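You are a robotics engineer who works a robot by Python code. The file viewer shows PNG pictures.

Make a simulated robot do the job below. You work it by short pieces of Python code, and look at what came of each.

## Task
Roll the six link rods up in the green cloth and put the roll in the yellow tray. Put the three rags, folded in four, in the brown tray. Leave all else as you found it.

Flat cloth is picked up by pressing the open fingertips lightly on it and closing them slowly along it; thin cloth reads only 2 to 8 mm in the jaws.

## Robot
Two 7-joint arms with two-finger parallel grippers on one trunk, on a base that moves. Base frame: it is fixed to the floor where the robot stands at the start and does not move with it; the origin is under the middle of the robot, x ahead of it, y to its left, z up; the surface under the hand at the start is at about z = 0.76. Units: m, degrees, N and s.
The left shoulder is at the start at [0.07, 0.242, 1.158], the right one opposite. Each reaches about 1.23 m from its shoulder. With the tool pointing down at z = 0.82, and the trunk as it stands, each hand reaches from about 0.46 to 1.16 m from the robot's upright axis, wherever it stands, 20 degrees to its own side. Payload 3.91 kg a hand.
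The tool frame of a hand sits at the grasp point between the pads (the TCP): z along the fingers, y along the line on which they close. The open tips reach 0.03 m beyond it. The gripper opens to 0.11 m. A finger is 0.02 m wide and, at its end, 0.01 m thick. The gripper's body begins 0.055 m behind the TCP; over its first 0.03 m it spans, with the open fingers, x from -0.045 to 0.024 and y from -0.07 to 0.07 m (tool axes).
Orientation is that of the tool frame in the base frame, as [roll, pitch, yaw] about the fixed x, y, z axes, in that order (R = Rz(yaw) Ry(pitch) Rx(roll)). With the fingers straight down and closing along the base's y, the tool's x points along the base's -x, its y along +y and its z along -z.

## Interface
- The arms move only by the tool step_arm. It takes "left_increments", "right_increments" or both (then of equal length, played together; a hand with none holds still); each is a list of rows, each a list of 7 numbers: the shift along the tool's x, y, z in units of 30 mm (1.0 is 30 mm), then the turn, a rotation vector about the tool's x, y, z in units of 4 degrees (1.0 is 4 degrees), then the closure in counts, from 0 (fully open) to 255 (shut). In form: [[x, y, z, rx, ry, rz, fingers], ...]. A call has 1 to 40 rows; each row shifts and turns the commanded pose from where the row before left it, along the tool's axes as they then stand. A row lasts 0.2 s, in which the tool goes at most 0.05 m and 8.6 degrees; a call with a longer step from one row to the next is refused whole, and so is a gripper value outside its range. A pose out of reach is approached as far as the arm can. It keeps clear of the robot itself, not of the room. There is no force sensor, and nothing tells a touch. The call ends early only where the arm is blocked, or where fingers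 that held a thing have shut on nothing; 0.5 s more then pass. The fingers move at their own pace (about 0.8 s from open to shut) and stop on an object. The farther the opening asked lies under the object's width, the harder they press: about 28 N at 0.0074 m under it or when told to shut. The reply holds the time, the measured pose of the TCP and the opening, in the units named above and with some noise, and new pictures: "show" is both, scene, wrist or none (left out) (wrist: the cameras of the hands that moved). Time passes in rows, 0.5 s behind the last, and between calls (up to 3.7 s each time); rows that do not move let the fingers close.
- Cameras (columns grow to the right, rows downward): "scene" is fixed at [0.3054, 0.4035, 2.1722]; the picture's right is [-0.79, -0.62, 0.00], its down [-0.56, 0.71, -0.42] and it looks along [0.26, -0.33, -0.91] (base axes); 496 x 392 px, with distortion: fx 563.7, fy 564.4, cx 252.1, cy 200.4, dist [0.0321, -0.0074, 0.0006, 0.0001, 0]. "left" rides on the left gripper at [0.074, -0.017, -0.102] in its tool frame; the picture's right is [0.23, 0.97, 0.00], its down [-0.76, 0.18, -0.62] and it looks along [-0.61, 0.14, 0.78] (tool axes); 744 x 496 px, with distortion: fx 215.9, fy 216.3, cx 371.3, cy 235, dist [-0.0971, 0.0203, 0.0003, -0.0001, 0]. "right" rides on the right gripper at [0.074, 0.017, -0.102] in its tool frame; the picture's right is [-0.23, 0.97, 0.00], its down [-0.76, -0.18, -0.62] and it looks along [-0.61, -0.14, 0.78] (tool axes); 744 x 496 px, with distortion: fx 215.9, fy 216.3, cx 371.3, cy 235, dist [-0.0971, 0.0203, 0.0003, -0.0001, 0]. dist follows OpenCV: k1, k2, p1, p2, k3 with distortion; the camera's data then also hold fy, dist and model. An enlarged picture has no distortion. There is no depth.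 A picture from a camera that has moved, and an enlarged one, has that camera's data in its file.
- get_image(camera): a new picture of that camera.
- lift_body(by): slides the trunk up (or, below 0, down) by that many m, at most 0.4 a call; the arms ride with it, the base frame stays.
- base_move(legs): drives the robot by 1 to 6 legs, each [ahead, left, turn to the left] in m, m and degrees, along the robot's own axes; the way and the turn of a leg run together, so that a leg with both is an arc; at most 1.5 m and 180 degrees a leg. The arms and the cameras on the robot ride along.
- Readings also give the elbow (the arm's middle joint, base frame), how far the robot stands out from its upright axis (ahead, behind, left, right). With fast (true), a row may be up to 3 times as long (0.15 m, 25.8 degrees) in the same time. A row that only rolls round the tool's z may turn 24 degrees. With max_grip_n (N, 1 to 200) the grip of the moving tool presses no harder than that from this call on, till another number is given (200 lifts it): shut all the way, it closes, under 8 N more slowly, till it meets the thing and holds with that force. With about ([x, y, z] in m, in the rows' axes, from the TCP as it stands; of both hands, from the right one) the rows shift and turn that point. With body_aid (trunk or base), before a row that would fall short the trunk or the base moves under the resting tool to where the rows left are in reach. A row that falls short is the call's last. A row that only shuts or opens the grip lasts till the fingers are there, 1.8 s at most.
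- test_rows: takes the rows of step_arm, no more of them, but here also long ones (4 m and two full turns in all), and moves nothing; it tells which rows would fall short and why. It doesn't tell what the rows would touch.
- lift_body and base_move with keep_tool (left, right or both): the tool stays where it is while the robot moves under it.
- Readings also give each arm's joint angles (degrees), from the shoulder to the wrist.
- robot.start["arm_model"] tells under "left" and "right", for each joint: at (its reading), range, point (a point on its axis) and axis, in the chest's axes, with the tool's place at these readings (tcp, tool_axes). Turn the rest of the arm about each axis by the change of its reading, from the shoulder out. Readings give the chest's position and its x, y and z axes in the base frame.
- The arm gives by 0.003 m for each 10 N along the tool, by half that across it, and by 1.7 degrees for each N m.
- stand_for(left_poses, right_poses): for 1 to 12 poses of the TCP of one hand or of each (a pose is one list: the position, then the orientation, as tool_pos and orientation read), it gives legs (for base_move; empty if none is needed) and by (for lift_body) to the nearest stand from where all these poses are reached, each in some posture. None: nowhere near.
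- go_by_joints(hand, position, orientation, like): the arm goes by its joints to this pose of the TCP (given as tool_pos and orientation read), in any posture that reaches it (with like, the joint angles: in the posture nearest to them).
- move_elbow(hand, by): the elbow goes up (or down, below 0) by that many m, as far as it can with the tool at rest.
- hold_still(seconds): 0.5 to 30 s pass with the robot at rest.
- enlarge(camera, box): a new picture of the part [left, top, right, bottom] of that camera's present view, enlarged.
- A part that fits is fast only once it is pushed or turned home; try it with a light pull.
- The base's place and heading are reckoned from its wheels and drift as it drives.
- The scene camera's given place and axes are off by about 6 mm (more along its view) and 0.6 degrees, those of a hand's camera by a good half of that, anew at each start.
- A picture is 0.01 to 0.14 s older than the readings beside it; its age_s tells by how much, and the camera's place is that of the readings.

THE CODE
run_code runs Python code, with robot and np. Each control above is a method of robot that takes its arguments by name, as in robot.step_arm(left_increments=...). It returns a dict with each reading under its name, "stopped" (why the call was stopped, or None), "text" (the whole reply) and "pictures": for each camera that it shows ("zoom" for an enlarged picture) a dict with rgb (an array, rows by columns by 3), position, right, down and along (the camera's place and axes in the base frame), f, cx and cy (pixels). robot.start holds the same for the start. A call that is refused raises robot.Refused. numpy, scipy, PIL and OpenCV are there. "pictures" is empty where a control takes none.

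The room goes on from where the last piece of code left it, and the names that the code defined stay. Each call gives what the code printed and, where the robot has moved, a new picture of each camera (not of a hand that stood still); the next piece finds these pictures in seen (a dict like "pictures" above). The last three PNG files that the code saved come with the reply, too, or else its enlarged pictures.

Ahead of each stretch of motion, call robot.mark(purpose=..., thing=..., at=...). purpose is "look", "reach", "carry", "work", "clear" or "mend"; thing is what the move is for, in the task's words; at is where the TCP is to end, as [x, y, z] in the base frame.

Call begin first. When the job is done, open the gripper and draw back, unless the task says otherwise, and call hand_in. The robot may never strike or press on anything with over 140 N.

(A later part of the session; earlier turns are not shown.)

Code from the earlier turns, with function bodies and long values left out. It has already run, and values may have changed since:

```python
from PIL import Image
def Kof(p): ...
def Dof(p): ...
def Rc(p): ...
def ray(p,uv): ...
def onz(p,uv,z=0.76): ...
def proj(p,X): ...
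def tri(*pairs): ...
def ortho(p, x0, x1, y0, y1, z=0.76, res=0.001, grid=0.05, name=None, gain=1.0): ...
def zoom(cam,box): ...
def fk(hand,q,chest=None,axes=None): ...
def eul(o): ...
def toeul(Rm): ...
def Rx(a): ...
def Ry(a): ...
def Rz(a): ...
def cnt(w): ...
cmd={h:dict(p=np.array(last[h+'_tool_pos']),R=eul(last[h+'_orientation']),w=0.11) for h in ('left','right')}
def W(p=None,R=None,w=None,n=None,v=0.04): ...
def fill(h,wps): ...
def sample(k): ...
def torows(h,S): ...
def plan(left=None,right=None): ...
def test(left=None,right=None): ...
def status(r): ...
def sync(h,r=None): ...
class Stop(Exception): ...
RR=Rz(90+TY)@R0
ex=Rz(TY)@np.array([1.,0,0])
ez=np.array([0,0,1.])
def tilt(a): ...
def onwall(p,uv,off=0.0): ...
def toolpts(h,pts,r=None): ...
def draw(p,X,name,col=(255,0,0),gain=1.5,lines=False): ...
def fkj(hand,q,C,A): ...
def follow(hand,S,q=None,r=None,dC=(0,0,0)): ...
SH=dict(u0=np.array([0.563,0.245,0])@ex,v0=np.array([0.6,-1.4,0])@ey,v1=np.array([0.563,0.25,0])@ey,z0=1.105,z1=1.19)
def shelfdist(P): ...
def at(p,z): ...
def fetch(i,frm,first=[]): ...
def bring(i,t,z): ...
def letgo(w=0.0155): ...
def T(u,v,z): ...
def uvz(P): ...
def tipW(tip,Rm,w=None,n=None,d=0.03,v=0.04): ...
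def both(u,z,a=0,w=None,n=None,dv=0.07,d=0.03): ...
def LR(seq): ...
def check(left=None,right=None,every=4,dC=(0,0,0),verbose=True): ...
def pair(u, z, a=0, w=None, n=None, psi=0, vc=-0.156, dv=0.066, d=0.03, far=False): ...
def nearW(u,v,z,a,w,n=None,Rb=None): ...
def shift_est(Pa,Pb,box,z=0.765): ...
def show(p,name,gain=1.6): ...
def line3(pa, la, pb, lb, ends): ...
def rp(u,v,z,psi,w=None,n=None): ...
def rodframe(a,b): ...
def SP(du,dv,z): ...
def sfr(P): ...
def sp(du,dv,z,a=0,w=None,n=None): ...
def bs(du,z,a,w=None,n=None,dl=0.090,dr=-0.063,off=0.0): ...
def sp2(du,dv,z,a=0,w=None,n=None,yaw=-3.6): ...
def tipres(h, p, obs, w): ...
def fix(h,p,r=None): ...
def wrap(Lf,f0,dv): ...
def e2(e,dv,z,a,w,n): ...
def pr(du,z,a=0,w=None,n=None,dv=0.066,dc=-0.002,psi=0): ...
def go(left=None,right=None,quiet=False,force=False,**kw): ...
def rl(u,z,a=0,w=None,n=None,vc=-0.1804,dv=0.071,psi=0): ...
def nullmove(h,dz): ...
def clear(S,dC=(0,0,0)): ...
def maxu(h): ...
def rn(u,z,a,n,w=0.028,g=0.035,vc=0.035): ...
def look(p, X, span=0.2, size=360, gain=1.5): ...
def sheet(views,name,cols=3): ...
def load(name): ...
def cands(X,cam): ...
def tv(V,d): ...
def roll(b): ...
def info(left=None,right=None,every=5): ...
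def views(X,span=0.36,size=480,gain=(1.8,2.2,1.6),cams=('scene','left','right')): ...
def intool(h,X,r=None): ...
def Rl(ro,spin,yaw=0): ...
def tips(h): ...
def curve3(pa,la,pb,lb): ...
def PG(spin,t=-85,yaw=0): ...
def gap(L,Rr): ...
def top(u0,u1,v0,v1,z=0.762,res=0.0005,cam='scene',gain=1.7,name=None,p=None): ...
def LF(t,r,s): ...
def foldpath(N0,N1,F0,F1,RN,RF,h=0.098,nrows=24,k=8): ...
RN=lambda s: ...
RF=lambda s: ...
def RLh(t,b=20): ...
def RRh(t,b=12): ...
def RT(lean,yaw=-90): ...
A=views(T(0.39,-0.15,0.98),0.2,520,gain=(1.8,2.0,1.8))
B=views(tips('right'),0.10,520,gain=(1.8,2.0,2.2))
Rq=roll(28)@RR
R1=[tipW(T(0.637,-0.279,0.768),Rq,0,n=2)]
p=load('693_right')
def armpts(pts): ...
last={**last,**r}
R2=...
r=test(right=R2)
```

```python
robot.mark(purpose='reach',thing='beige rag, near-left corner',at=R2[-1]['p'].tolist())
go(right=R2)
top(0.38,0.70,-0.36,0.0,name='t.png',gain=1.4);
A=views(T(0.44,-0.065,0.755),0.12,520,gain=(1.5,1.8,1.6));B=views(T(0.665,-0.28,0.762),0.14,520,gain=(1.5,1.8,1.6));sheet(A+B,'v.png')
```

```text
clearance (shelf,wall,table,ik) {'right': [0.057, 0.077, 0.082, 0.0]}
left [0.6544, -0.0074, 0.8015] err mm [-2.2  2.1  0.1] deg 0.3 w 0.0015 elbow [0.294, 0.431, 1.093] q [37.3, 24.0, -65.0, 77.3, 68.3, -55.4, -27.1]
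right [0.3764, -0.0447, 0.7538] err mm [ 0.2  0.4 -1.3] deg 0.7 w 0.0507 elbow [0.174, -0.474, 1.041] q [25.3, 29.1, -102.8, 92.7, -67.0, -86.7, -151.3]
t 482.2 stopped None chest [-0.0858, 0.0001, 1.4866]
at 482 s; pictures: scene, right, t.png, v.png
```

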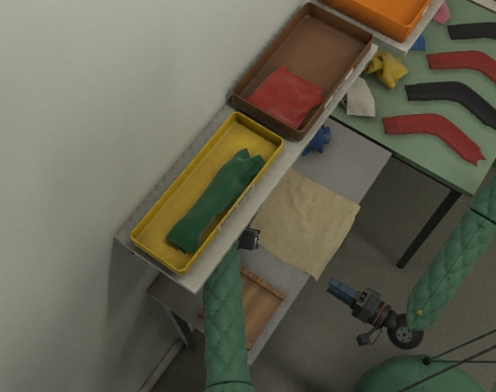

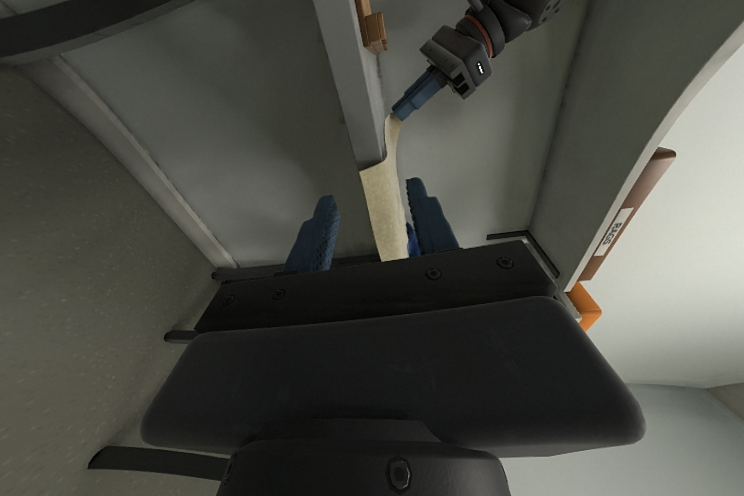

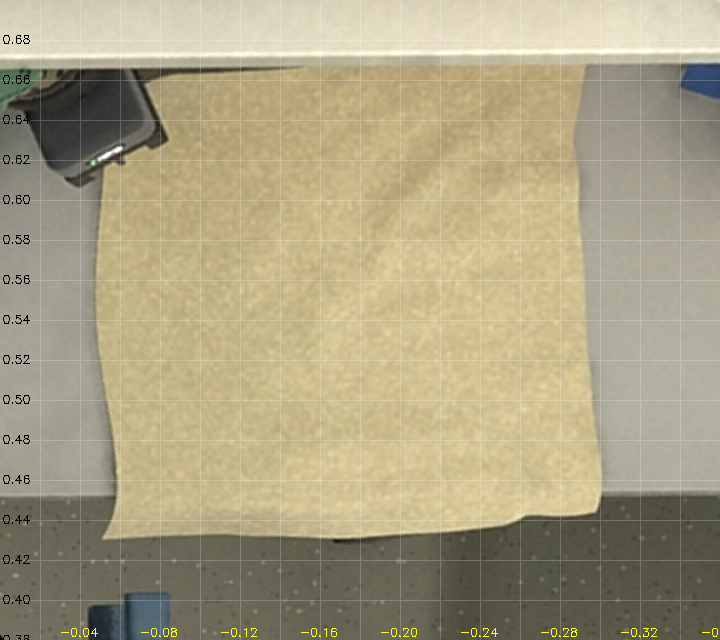

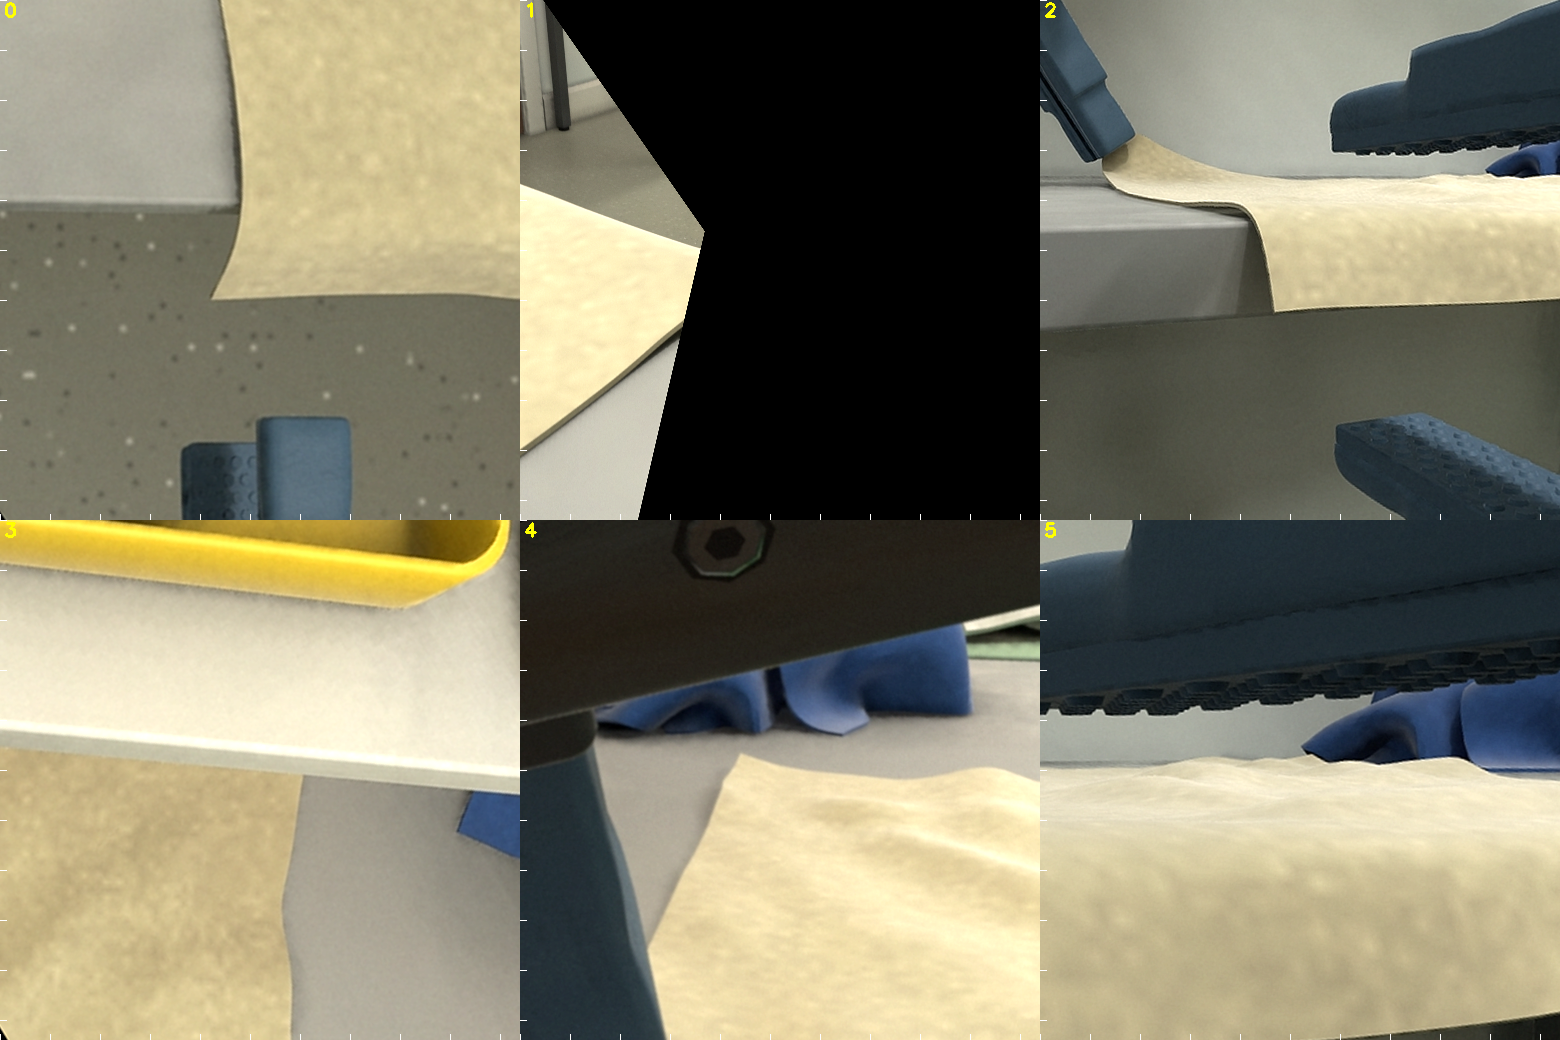

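```python
X,e=tv(A,{0:(211,299),2:(235,312)});print('corner',uvz(X).round(4),e)
E,e=tv(A,{0:(240,208),2:(207,220)});print('edge',uvz(E).round(4),e)
for z in (0.762,0.765): print('far right',z,uvz(np.ravel(onz(B[1],(221,234),z))).round(4),'far edge',uvz(np.ravel(onz(B[1],(130,425),0.762))).round(4))
print(uvz(tips('left')).round(4))
top(0.56,0.72,-0.34,-0.02,cam='left',gain=1.6,name='t.png');
```

```text
corner [ 0.4316 -0.0558  0.7451] [0.4, 0.4]
edge [ 0.4513 -0.0568  0.7638] [0.6, 0.6]
far right 0.762 [ 0.681  -0.3069  0.762 ] far edge [ 0.6694 -0.1602  0.762 ]
far right 0.765 [ 0.6786 -0.295   0.765 ] far edge [ 0.6694 -0.1602  0.762 ]
[ 0.6529 -0.0598  0.776 ]
at 482 s; pictures: t.png
```

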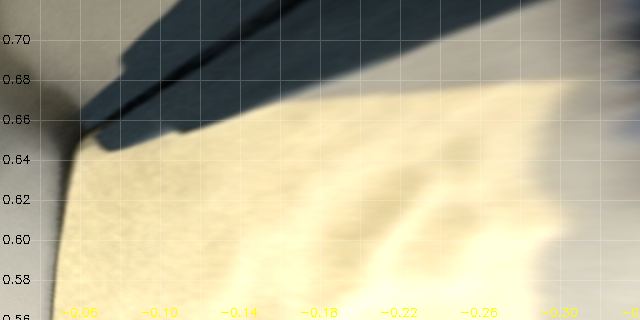

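```python
Rp=PG(-180,-86)
g=T(0.4475,-0.066,0.7615)
robot.mark(purpose='reach',thing='beige rag, near-left corner',at=(g-0.03*Rp[:,2]).tolist())
go(right=[tipW(g-ez*0.008,Rp,0.042,n=4),tipW(g,Rp,0.0,n=4),tipW(g,Rp,0.0,n=2)],max_grip_n=25)
RN=lambda s:PG(-180+150*s,-86+8*np.sin(np.pi*s)+8*s)
RF=lambda s:LF(np.interp(s,[0,.4,.6,1],[0,-33,-36,-18]),np.interp(s,[0,.5,1],[-32,-24,6]),np.interp(s,[0,.5,1],[-22,15,45]))
Nn,Ff=foldpath(g,T(0.461,-0.291,0.780),T(0.654,-0.061,0.776),T(0.665,-0.277,0.773),RN,RF)
print(gap(Ff,Nn));info(left=Ff,right=Nn,every=8);r=test(left=Ff,right=Nn)
res=clear(plan(Ff,Nn))
if last['right_width']>0.001 and 'every row is in reach' in r['text'] and min(v[0] for v in res.values())>0.018:
    robot.mark(purpose='work',thing='beige rag, first fold',at=Nn[-1]['p'].tolist())
    go(left=Ff,right=Nn)
    a=top(0.38,0.72,-0.38,-0.10,gain=1.4);b=top(0.38,0.72,-0.38,-0.10,cam='left',gain=1.8);Image.fromarray(np.hstack([a,b])).save('t.png')
    A=views(T(0.45,-0.29,0.765),0.14,520,gain=(1.5,1.8,1.6));B=views(T(0.66,-0.28,0.765),0.14,520,gain=(1.5,1.8,1.6));sheet(A+B,'v.png')
```

```text
clearance (shelf,wall,table,ik) {'right': [0.338, 0.408, 9.0, 0.0]}
left [0.6543, -0.0076, 0.8015] err mm [-2.3  1.9  0.1] deg 0.3 w 0.0015 elbow [0.294, 0.431, 1.093] q [37.2, 24.0, -65.0, 77.3, 68.3, -55.3, -27.1]
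right [0.4206, -0.0414, 0.7626] err mm [-0.   1.2 -1. ] deg 0.2 w 0.0019 elbow [0.194, -0.471, 1.049] q [27.8, 28.7, -101.5, 91.9, -64.2, -83.9, -151.5]
t 484.3 stopped None chest [-0.0857, -0.0003, 1.4871]
[0.207, 0.207, 0.207, 0.206, 0.206, 0.206, 0.206, 0.206, 0.206, 0.205, 0.206, 0.206, 0.205, 0.205, 0.205, 0.205, 0.205, 0.205, 0.205, 0.205, 0.205, 0.205, 0.205, 0.205]
left rows 24 clear [0.026, 0.045, 0.07, 0.0]
   0 [ 0.653 -0.052  0.81 ] el [0.32 0.41 1.1 ] wr [0.64 0.05 0.97] q [ 38.  24. -66.  78.  65. -53. -29.] e 0.000
   8 [ 0.644 -0.128  0.872] el [0.33 0.4  1.1 ] wr [ 0.56 -0.04  1.02] q [ 40.  23. -74.  90.  25. -48. -28.] e 0.000
   16 [ 0.647 -0.214  0.871] el [0.39 0.29 1.12] wr [ 0.55 -0.18  1.03] q [ 47.  11. -82.  82.  20. -64. -38.] e 0.000
   23 [ 0.656 -0.28   0.801] el [0.4  0.13 1.15] wr [ 0.6  -0.3   0.98] q [ 51.  -6. -88.  54.  34. -73. -60.] e 0.000
right rows 24 clear [0.243, 0.383, 9.0, 0.0]
   0 [ 0.418 -0.073  0.775] el [ 0.17 -0.49  1.05] wr [ 0.23 -0.07  0.79] q [  28.   30. -100.   94.  -63.  -82. -147.] e 0.000
   8 [ 0.423 -0.149  0.86 ] el [ 0.12 -0.59  1.11] wr [ 0.24 -0.15  0.91] q [  25.   43.  -90.  111.  -53.  -73. -107.] e 0.000
   16 [ 0.429 -0.231  0.866] el [ 0.06 -0.64  1.14] wr [ 0.25 -0.23  0.92] q [ 18.  50. -80. 113. -54. -64. -57.] e 0.000
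   23 [ 0.432 -0.291  0.786] el [ 0.02 -0.63  1.12] wr [ 0.25 -0.29  0.83] q [ 11.  49. -74. 101. -68. -58.   0.] e 0.000
24 rows: every row is in reach
clearance (shelf,wall,table,ik) {'left': [0.026, 0.045, 0.07, 0.0], 'right': [0.243, 0.383, 9.0, 0.0]}
left [0.6683, -0.2428, 0.8023] err mm [-2.1  0.3  0.9] deg 0.5 w 0.0015 elbow [0.387, 0.161, 1.147] q [50.4, -4.6, -87.5, 57.1, 33.1, -74.4, -58.6]
right [0.4485, -0.2666, 0.7859] err mm [ 1.3 -0.1 -0.3] deg 0.2 w 0.0019 elbow [0.057, -0.63, 1.118] q [11.6, 49.3, -74.1, 101.2, -68.1, -58.7, -0.3]
t 489.7 stopped None chest [-0.0859, -0.0072, 1.4872]
at 490 s; pictures: scene, right, left, t.png, v.png
```

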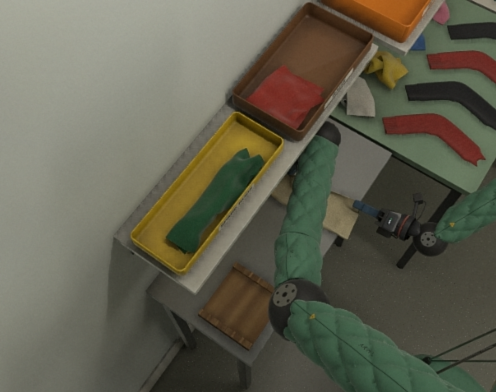

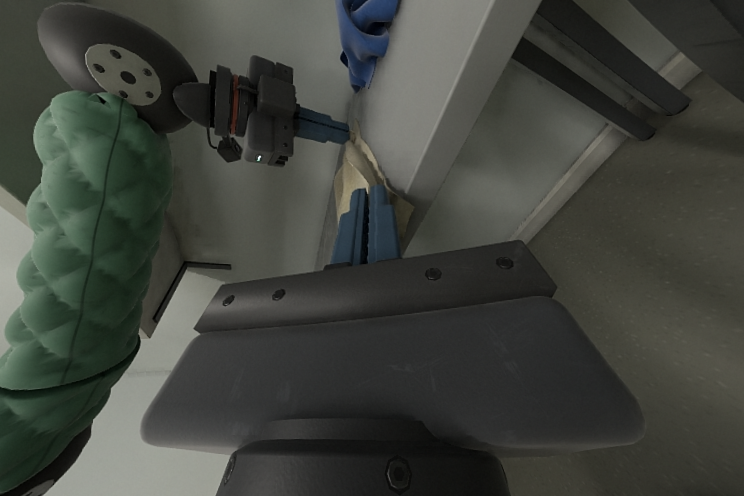

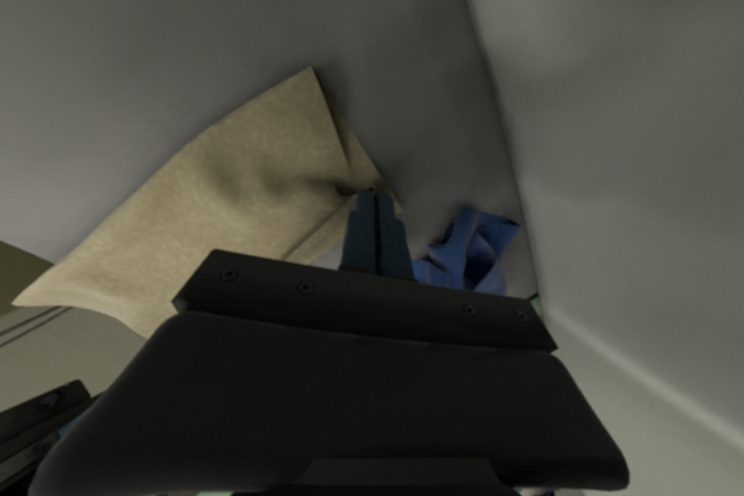

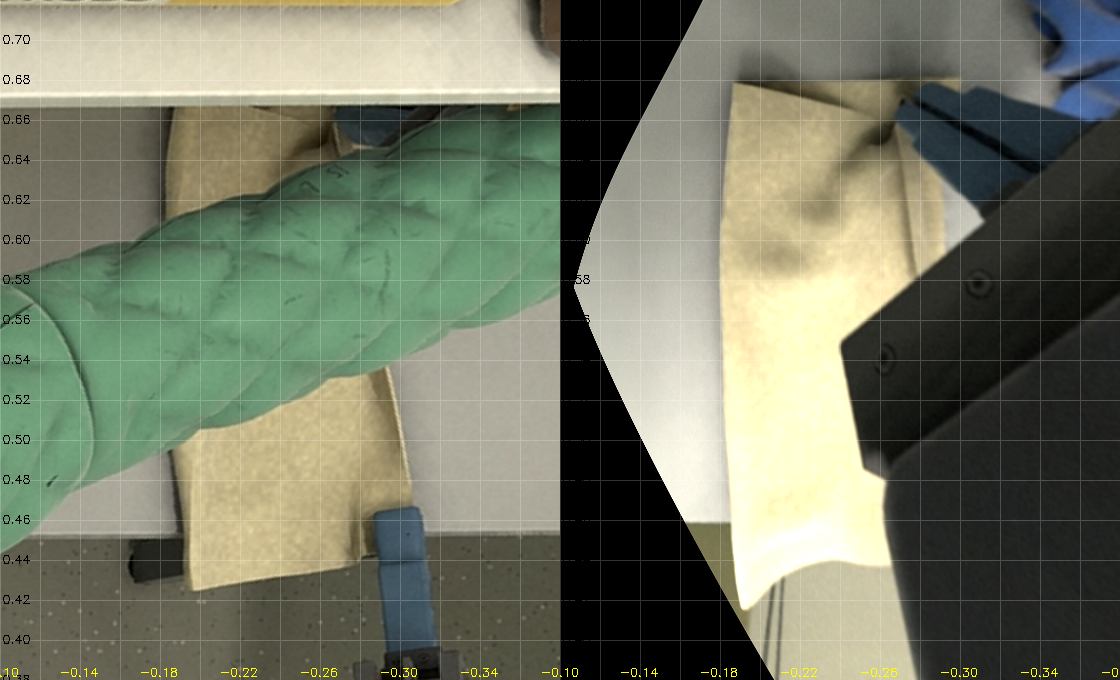

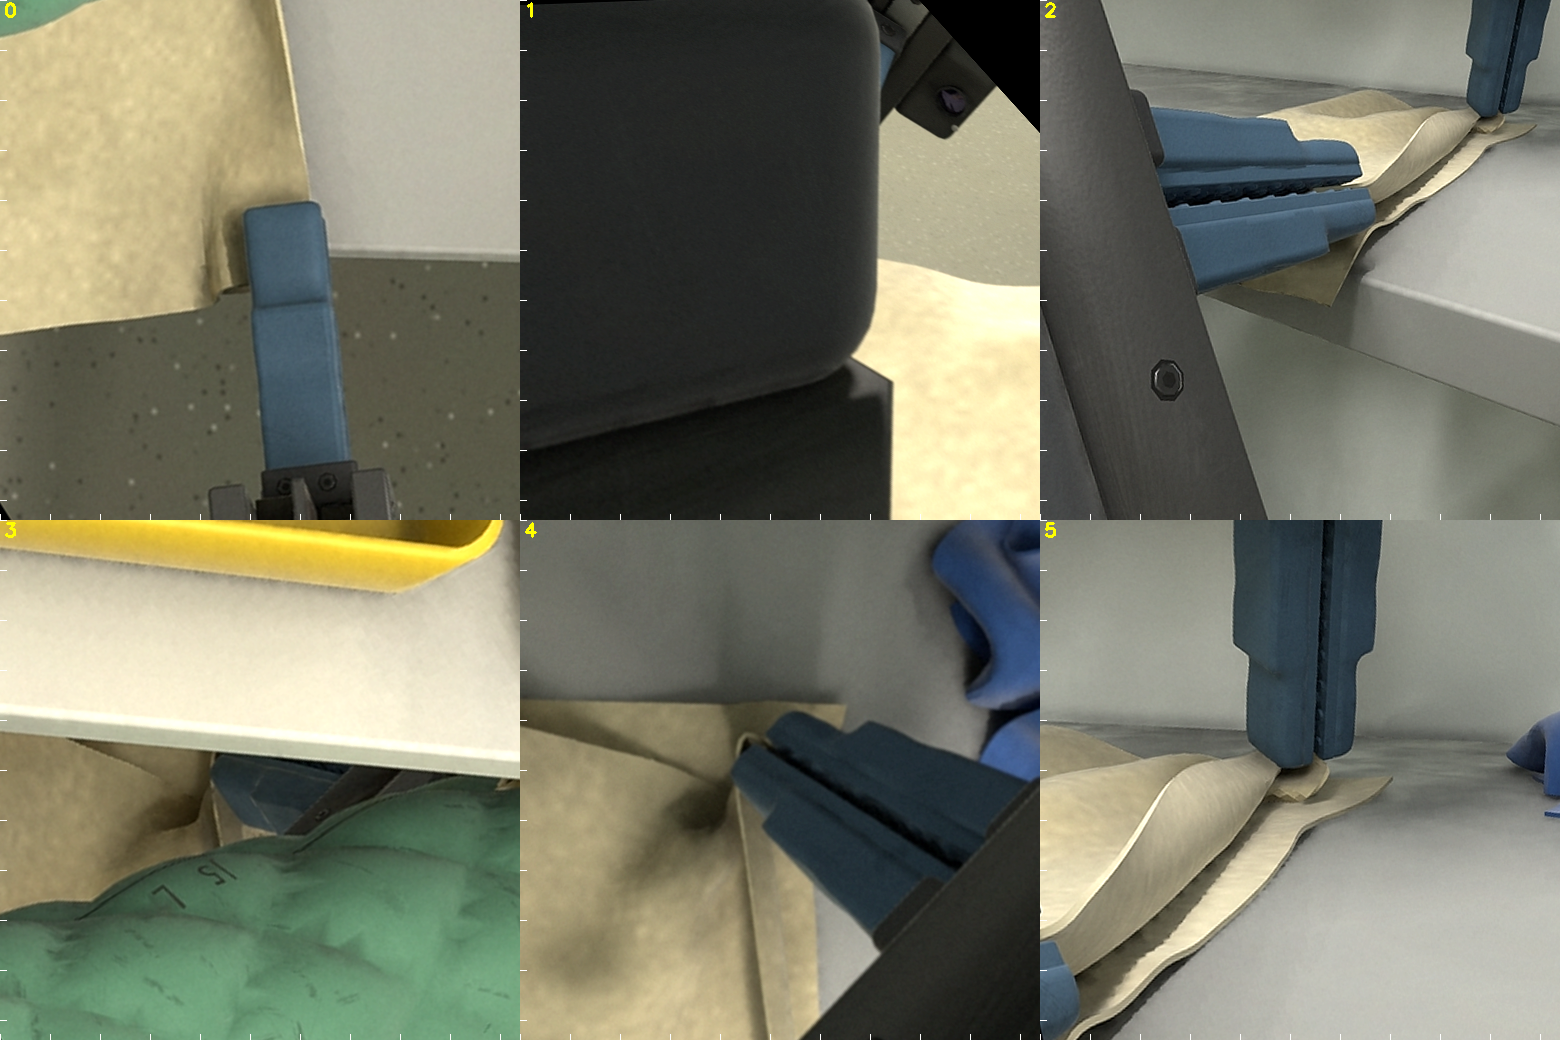

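```python
Rf1=LF(-14,2,-110)
L=[tipW(T(0.664,-0.276,0.777),LF(-16,4,-32),0,n=10),tipW(T(0.665,-0.277,0.773),Rf1,0,n=10)]
info(left=L,every=5);r=test(left=L)
robot.mark(purpose='mend',thing='beige rag, untwist the far corner',at=L[-1]['p'].tolist())
go(left=L)
b=top(0.50,0.72,-0.38,-0.10,cam='left',gain=1.6,name='t.png')
B=views(T(0.66,-0.28,0.765),0.14,520,gain=(1.5,1.8,1.6));sheet(B,'v.png')
```

```text
left rows 20 clear [0.037, 0.055, 0.07, 0.0]
   0 [ 0.656 -0.28   0.802] el [0.39 0.13 1.14] wr [ 0.6  -0.3   0.98] q [ 49.  -5. -86.  55.  32. -74. -53.] e 0.000
   5 [ 0.656 -0.279  0.805] el [0.37 0.13 1.12] wr [ 0.6  -0.3   0.99] q [ 45.  -5. -77.  56.  26. -76. -20.] e 0.000
   10 [ 0.656 -0.278  0.806] el [0.34 0.12 1.09] wr [ 0.6  -0.29  0.99] q [ 41.  -6. -68.  56.  20. -77.  13.] e 0.000
   15 [ 0.657 -0.278  0.804] el [0.31 0.11 1.07] wr [ 0.61 -0.29  0.99] q [ 36.  -9. -58.  56.  13. -78.  46.] e 0.000
   19 [ 0.658 -0.278  0.802] el [0.29 0.09 1.06] wr [ 0.61 -0.28  0.99] q [ 33. -11. -50.  56.   7. -78.  73.] e 0.000
20 rows: every row is in reach
clearance (shelf,wall,table,ik) {'left': [0.037, 0.055, 0.07, 0.0]}
left [0.671, -0.2398, 0.802] err mm [-1.2  1.1 -0.1] deg 0.3 w 0.0015 elbow [0.279, 0.116, 1.058] q [32.9, -10.3, -51.3, 57.4, 6.6, -79.3, 73.3]
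right [0.4471, -0.2665, 0.7856] err mm [-0.1 -0.  -0.6] deg 0.4 w 0.0019 elbow [0.057, -0.63, 1.118] q [11.6, 49.3, -74.1, 101.2, -68.1, -58.7, -0.5]
t 494.6 stopped None chest [-0.087, -0.0067, 1.487]
at 495 s; pictures: scene, left, t.png, v.png
```

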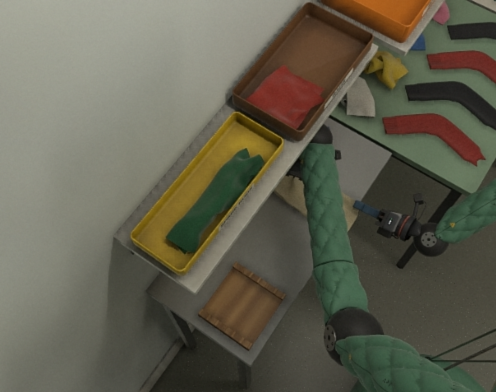

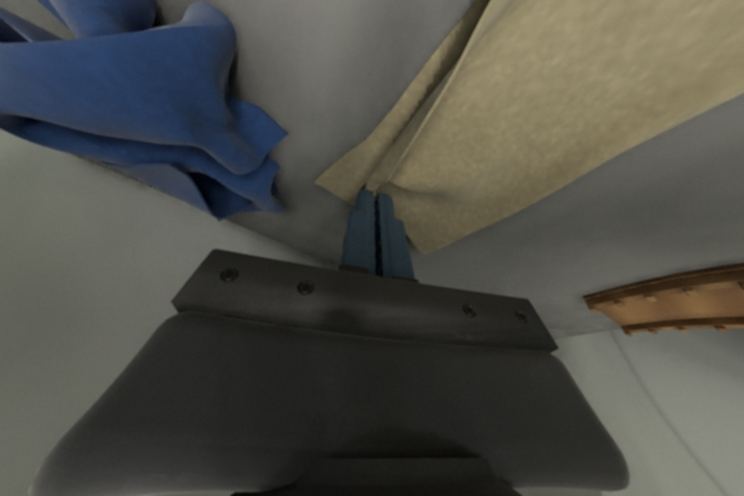

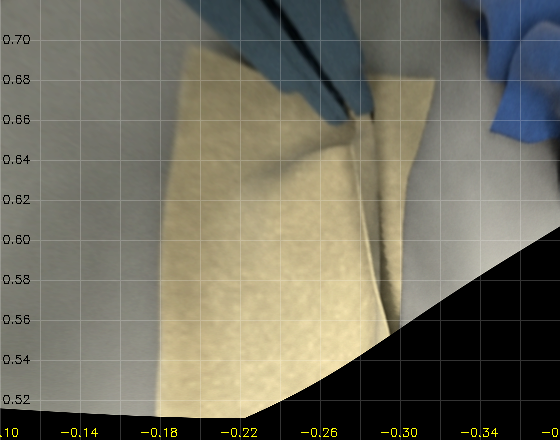

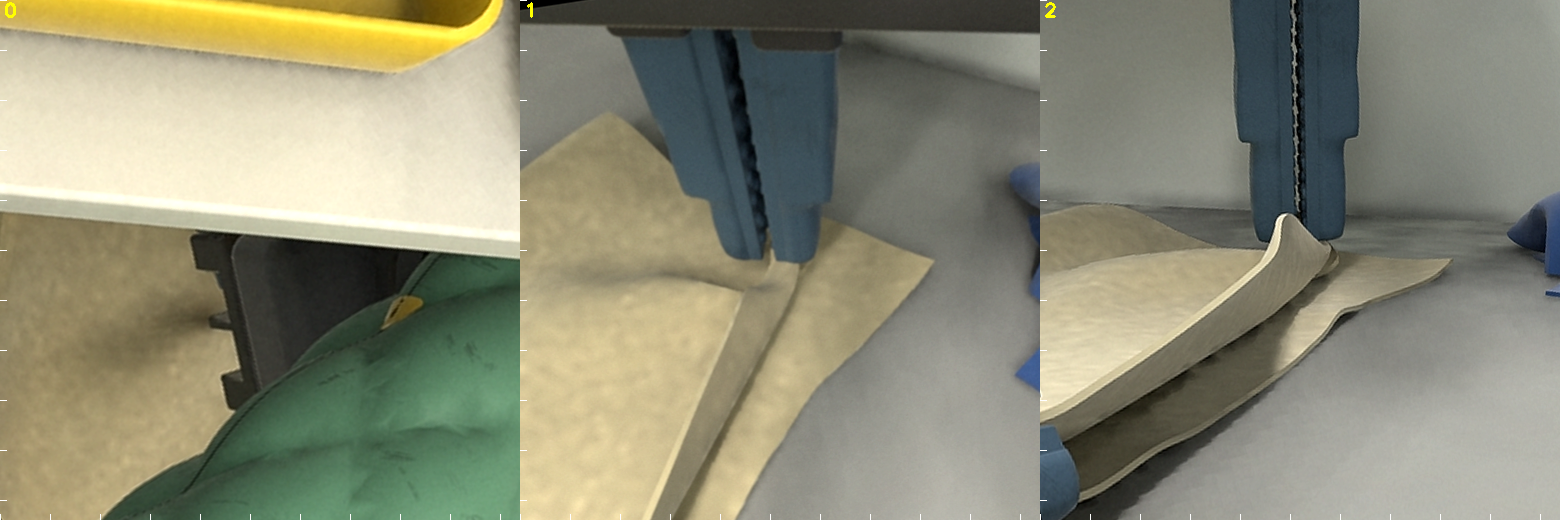

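```python
Rf2=LF(-12,14,-112)
Lr=[tipW(T(0.666,-0.283,0.770),Rf2,0,n=3),tipW(T(0.667,-0.285,0.771),Rf2,0.022,n=2),tipW(T(0.652,-0.29,0.808),LF(-24,10,-105),0.03,n=3)]
Rr=[tipW(T(0.460,-0.293,0.778),RN(1),0,n=3),tipW(T(0.458,-0.295,0.784),RN(1),0.016,n=2),tipW(T(0.41,-0.299,0.784),PG(-20,-82,3),0.03,n=3)]
Lp=[tipW(T(0.52,-0.245,0.85),LF(-50,-6,-60),0.04,n=7),tipW(T(0.41,-0.21,0.815),LF(-76,-16,-15),0.05,n=7),tipW(T(0.400,-0.203,0.755),RLh(-86),0.054,n=4)]
Rq=[tipW(T(0.40,-0.30,0.768),PG(-8,-85,6),0.04,n=7),tipW(T(0.40,-0.296,0.76),RRh(-86,8),0.05,n=7),tipW(T(0.402,-0.294,0.755),RRh(-86,8),0.05,n=4)]
info(left=Lr+Lp,right=Rr+Rq,every=8);r=test(left=Lr+Lp,right=Rr+Rq);res=clear(plan(Lr+Lp,Rr+Rq))
if 'every row is in reach' in r['text'] and min(v[0] for v in res.values())>0.018:
    robot.mark(purpose='clear',thing='beige rag, first fold',at=Lr[-1]['p'].tolist())
    go(left=Lr,right=Rr,quiet=True)
    robot.mark(purpose='reach',thing='beige rag, short end of the strip',at=Lp[-1]['p'].tolist())
    go(left=Lp,right=Rq)
    top(0.38,0.70,-0.40,-0.08,name='t.png',gain=1.4);
    A=views(T(0.445,-0.25,0.76),0.17,520,gain=(1.5,1.8,1.6));B=views(T(0.445,-0.29,0.76),0.07,520,gain=(1.5,1.8,1.6));sheet(A+B,'v.png')
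```

```text
left rows 26 clear [0.068, 0.057, 0.074, 0.0]
   0 [ 0.659 -0.283  0.8  ] el [0.3  0.07 1.07] wr [ 0.61 -0.3   0.98] q [ 35. -13. -52.  52.   6. -80.  74.] e 0.000
   8 [ 0.627 -0.293  0.842] el [0.29 0.11 1.06] wr [ 0.54 -0.32  1.01] q [ 33.  -8. -62.  65.  -4. -84.  74.] e 0.000
   16 [ 0.457 -0.228  0.864] el [0.29 0.29 1.04] wr [ 0.3  -0.21  0.96] q [ 33.  11. -91.  96. -25. -82.  52.] e 0.000
   24 [ 0.373 -0.194  0.776] el [0.31 0.28 1.05] wr [ 0.19 -0.13  0.8 ] q [  37.   10. -117.   86.  -53.  -86.   33.] e 0.000
   25 [ 0.372 -0.193  0.757] el [0.3  0.27 1.05] wr [ 0.19 -0.13  0.77] q [  37.    9. -119.   82.  -55.  -86.   32.] e 0.000
right rows 26 clear [0.307, 0.383, 9.0, 0.0]
   0 [ 0.431 -0.292  0.785] el [ 0.02 -0.64  1.11] wr [ 0.25 -0.29  0.82] q [ 12.  49. -74. 101. -67. -58.  -0.] e 0.000
   8 [ 0.378 -0.301  0.787] el [-0.   -0.65  1.12] wr [ 0.19 -0.31  0.81] q [  8.  52. -75. 102. -78. -60.  18.] e 0.000
   16 [ 0.37  -0.303  0.768] el [-0.   -0.65  1.12] wr [ 0.18 -0.32  0.78] q [  8.  51. -76.  98. -85. -60.  36.] e 0.000
   24 [ 0.372 -0.299  0.758] el [-0.   -0.64  1.11] wr [ 0.18 -0.33  0.77] q [  8.  50. -77.  96. -88. -60.  44.] e 0.000
   25 [ 0.372 -0.298  0.757] el [-0.   -0.64  1.11] wr [ 0.18 -0.32  0.77] q [  8.  50. -77.  96. -88. -60.  44.] e 0.000
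26 rows: every row is in reach
clearance (shelf,wall,table,ik) {'left': [0.084, 0.131, 0.115, 0.0], 'right': [0.352, 0.442, 9.0, 0.0]}
left [0.3814, -0.1714, 0.7581] err mm [-0.7  0.3  1.1] deg 0.5 w 0.0525 elbow [0.307, 0.279, 1.061] q [40.2, 7.3, -123.3, 83.0, -51.0, -90.1, 33.0]
right [0.3879, -0.2759, 0.7569] err mm [-0.5  1.  -0.2] deg 0.4 w 0.049 elbow [0.033, -0.634, 1.117] q [8.2, 49.9, -76.9, 95.9, -88.1, -60.8, 44.2]
t 502.0 stopped None chest [-0.0891, -0.0049, 1.4867]
at 502 s; pictures: scene, right, left, t.png, v.png
```

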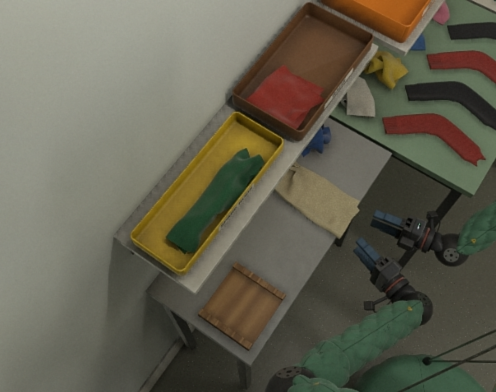

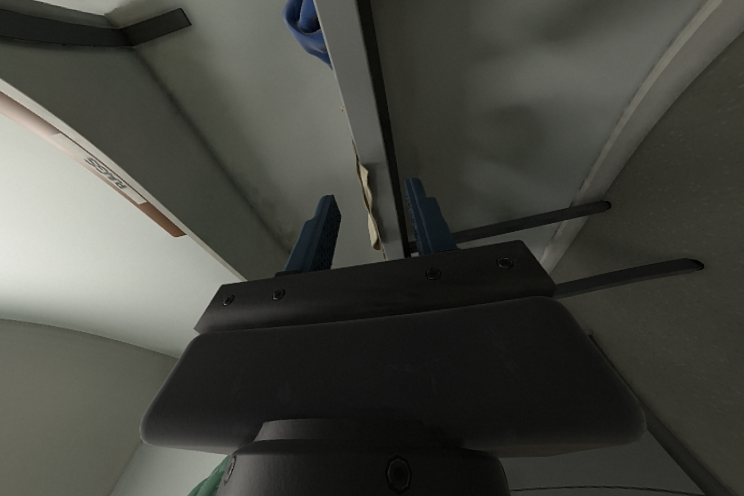

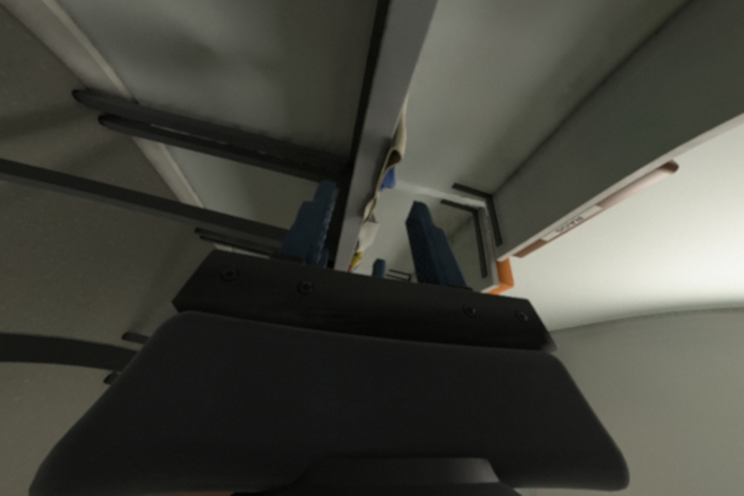

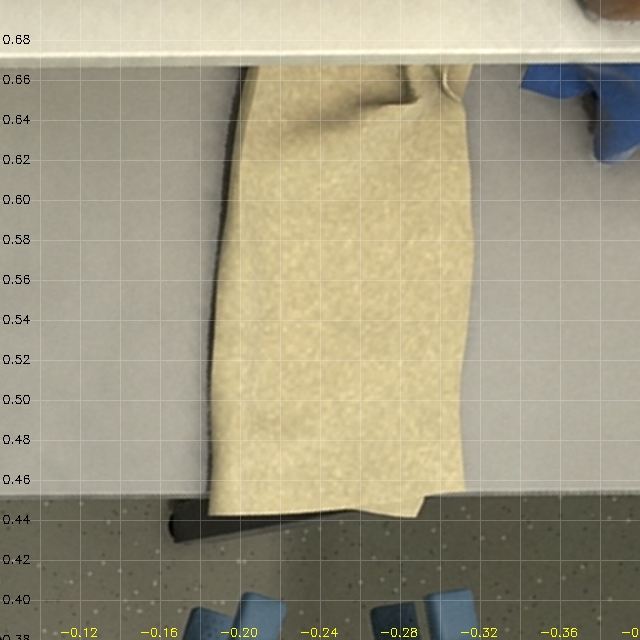

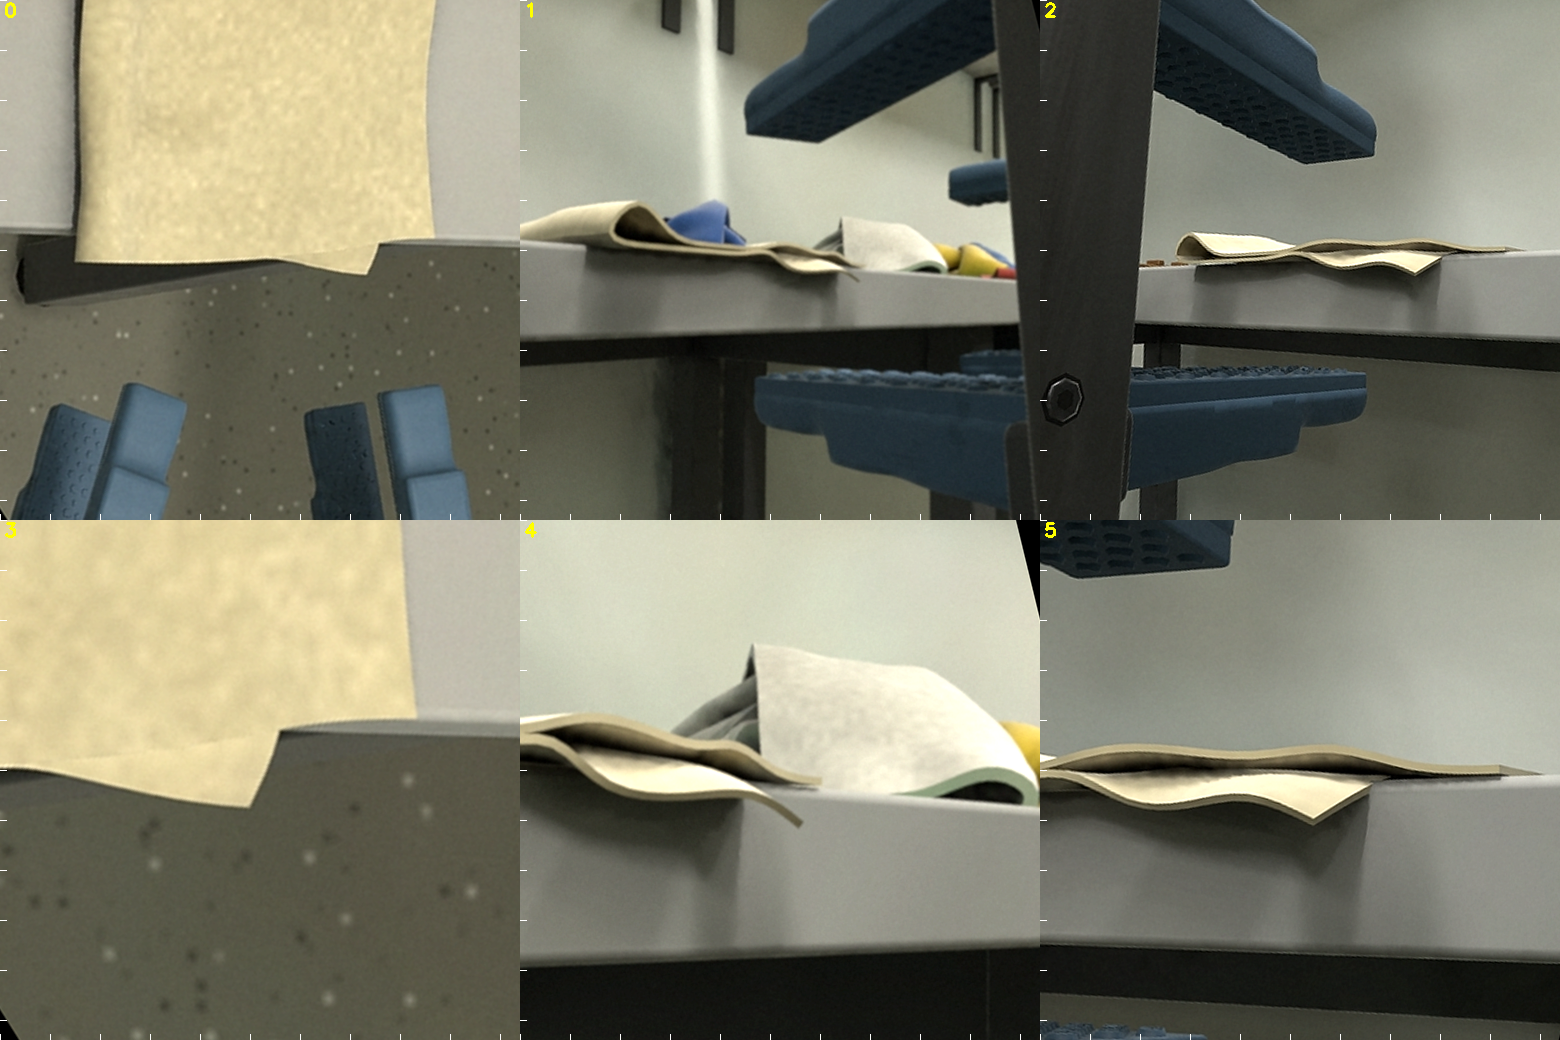

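```python
X,e=tv(A,{0:(77,262),1:(92,237),2:(136,255)});print(uvz(X).round(4),e)
Rl_=RLh(-88,10);gl=T(0.4497,-0.196,0.7625)
robot.mark(purpose='reach',thing='beige rag, short end of the strip',at=(gl-0.03*Rl_[:,2]).tolist())
Lg=[tipW(gl+ez*0.003-ex*0.0004,Rl_,0.036,n=4),tipW(gl,Rl_,0.0,n=4),tipW(gl,Rl_,0.0,n=2)]
r=test(left=Lg)
go(left=Lg,max_grip_n=25)
if last['left_width']>0.002:
    robot.mark(purpose='work',thing='beige rag, draw the strip out',at=(gl-0.03*ex-0.03*Rl_[:,2]).tolist())
    go(left=[tipW(T(0.421,-0.194,0.764),Rl_,0,n=5)],quiet=True)
top(0.38,0.70,-0.40,-0.08,name='t.png',gain=1.4);
A=views(T(0.435,-0.28,0.76),0.10,520,gain=(1.5,1.8,1.6));sheet(A,'v.png')
```

```text
[ 0.4442 -0.1857  0.7633] [2.5, 0.6, 2.6]
10 rows: every row is in reach
clearance (shelf,wall,table,ik) {'left': [0.186, 0.388, 9.0, 0.0]}
left [0.4293, -0.166, 0.7642] err mm [-0.9  1.   0.7] deg 0.7 w 0.0024 elbow [0.303, 0.266, 1.058] q [39.3, 6.1, -118.4, 78.9, -47.9, -94.0, 31.6]
right [0.3881, -0.2759, 0.7568] err mm [-0.3  1.  -0.3] deg 0.4 w 0.049 elbow [0.033, -0.634, 1.117] q [8.2, 49.9, -76.9, 95.9, -88.1, -60.9, 44.2]
t 504.9 stopped None chest [-0.0888, -0.0052, 1.4868]
at 506 s; pictures: scene, left, t.png, v.png
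```

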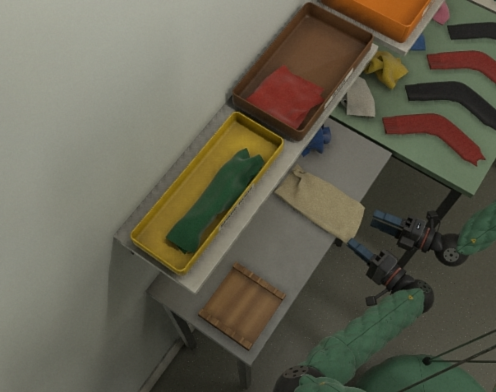

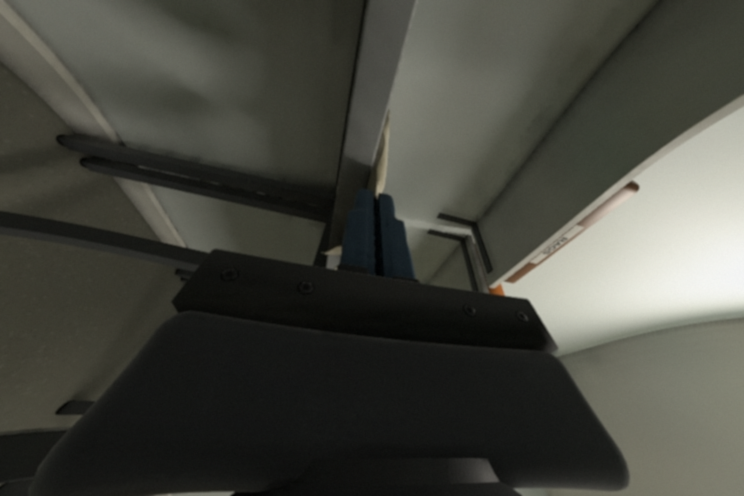

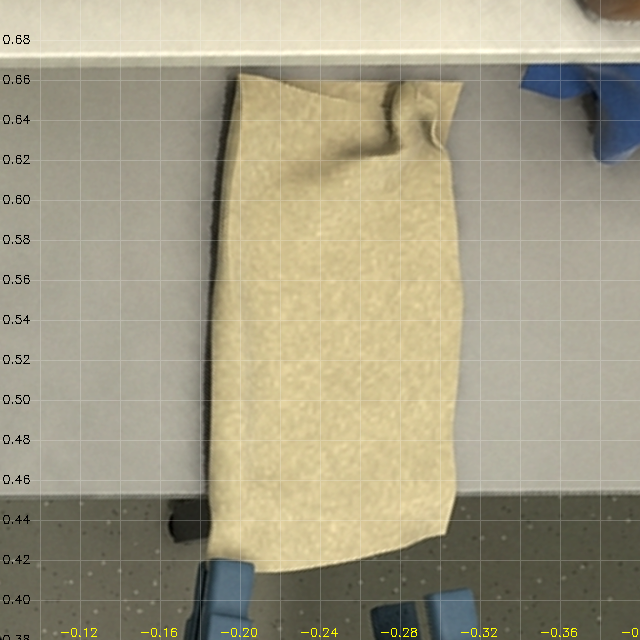

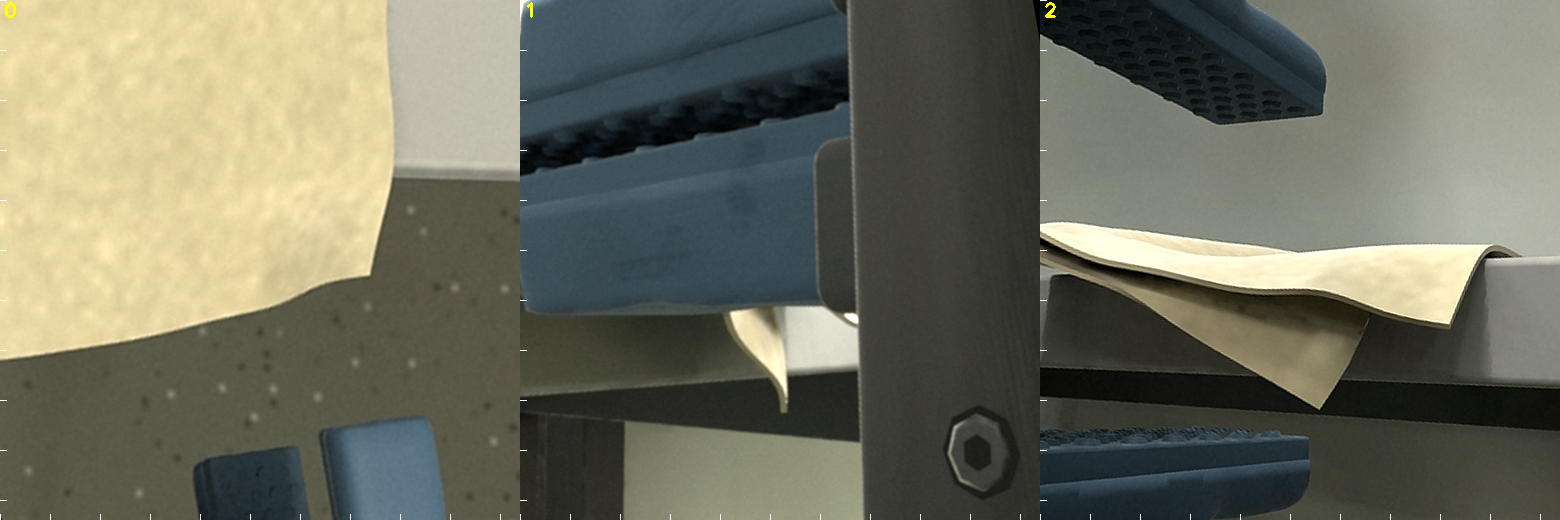

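```python
X,e=tv(A,{1:(265,412),2:(280,408)});print('bottom',uvz(X).round(4),e)
X,e=tv(A,{0:(370,275),2:(410,326)});print('top',uvz(X).round(4),e)
Rr_=RRh(-88,8);gr=T(0.4485,-0.284,0.7625)
Rg_=[tipW(T(0.425,-0.288,0.748),Rr_,0.056,n=2),tipW(T(0.448,-0.284,0.748),Rr_,0.054,n=2),tipW(gr,Rr_,0.0,n=5),tipW(gr,Rr_,0.0,n=2)]
r=test(right=Rg_)
if 'every row is in reach' in r['text']:
    robot.mark(purpose='reach',thing='beige rag, short end of the strip',at=Rg_[-1]['p'].tolist())
    go(right=Rg_,max_grip_n=25)
    top(0.38,0.56,-0.36,-0.14,name='t.png',gain=1.4,res=0.0004);
    A=views(T(0.435,-0.28,0.76),0.10,520,gain=(1.5,1.8,1.6));sheet(A,'v.png')
```

```text
bottom [ 0.4364 -0.2835  0.7312] [0.7, 0.7]
top [ 0.4341 -0.3109  0.7469] [0.9, 0.9]
11 rows: every row is in reach
clearance (shelf,wall,table,ik) {'right': [0.349, 0.406, 9.0, 0.0]}
left [0.4008, -0.1658, 0.766] err mm [-0.6  0.8  1. ] deg 0.7 w 0.0024 elbow [0.296, 0.267, 1.052] q [38.4, 6.1, -119.4, 80.7, -48.6, -96.4, 30.7]
right [0.4336, -0.2631, 0.7636] err mm [-0.6  1.2  0.1] deg 0.4 w 0.0031 elbow [0.052, -0.619, 1.105] q [10.5, 47.7, -75.3, 93.7, -88.3, -59.1, 44.2]
t 508.8 stopped None chest [-0.0886, -0.005, 1.4869]
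at 509 s; pictures: scene, right, t.png, v.png
```

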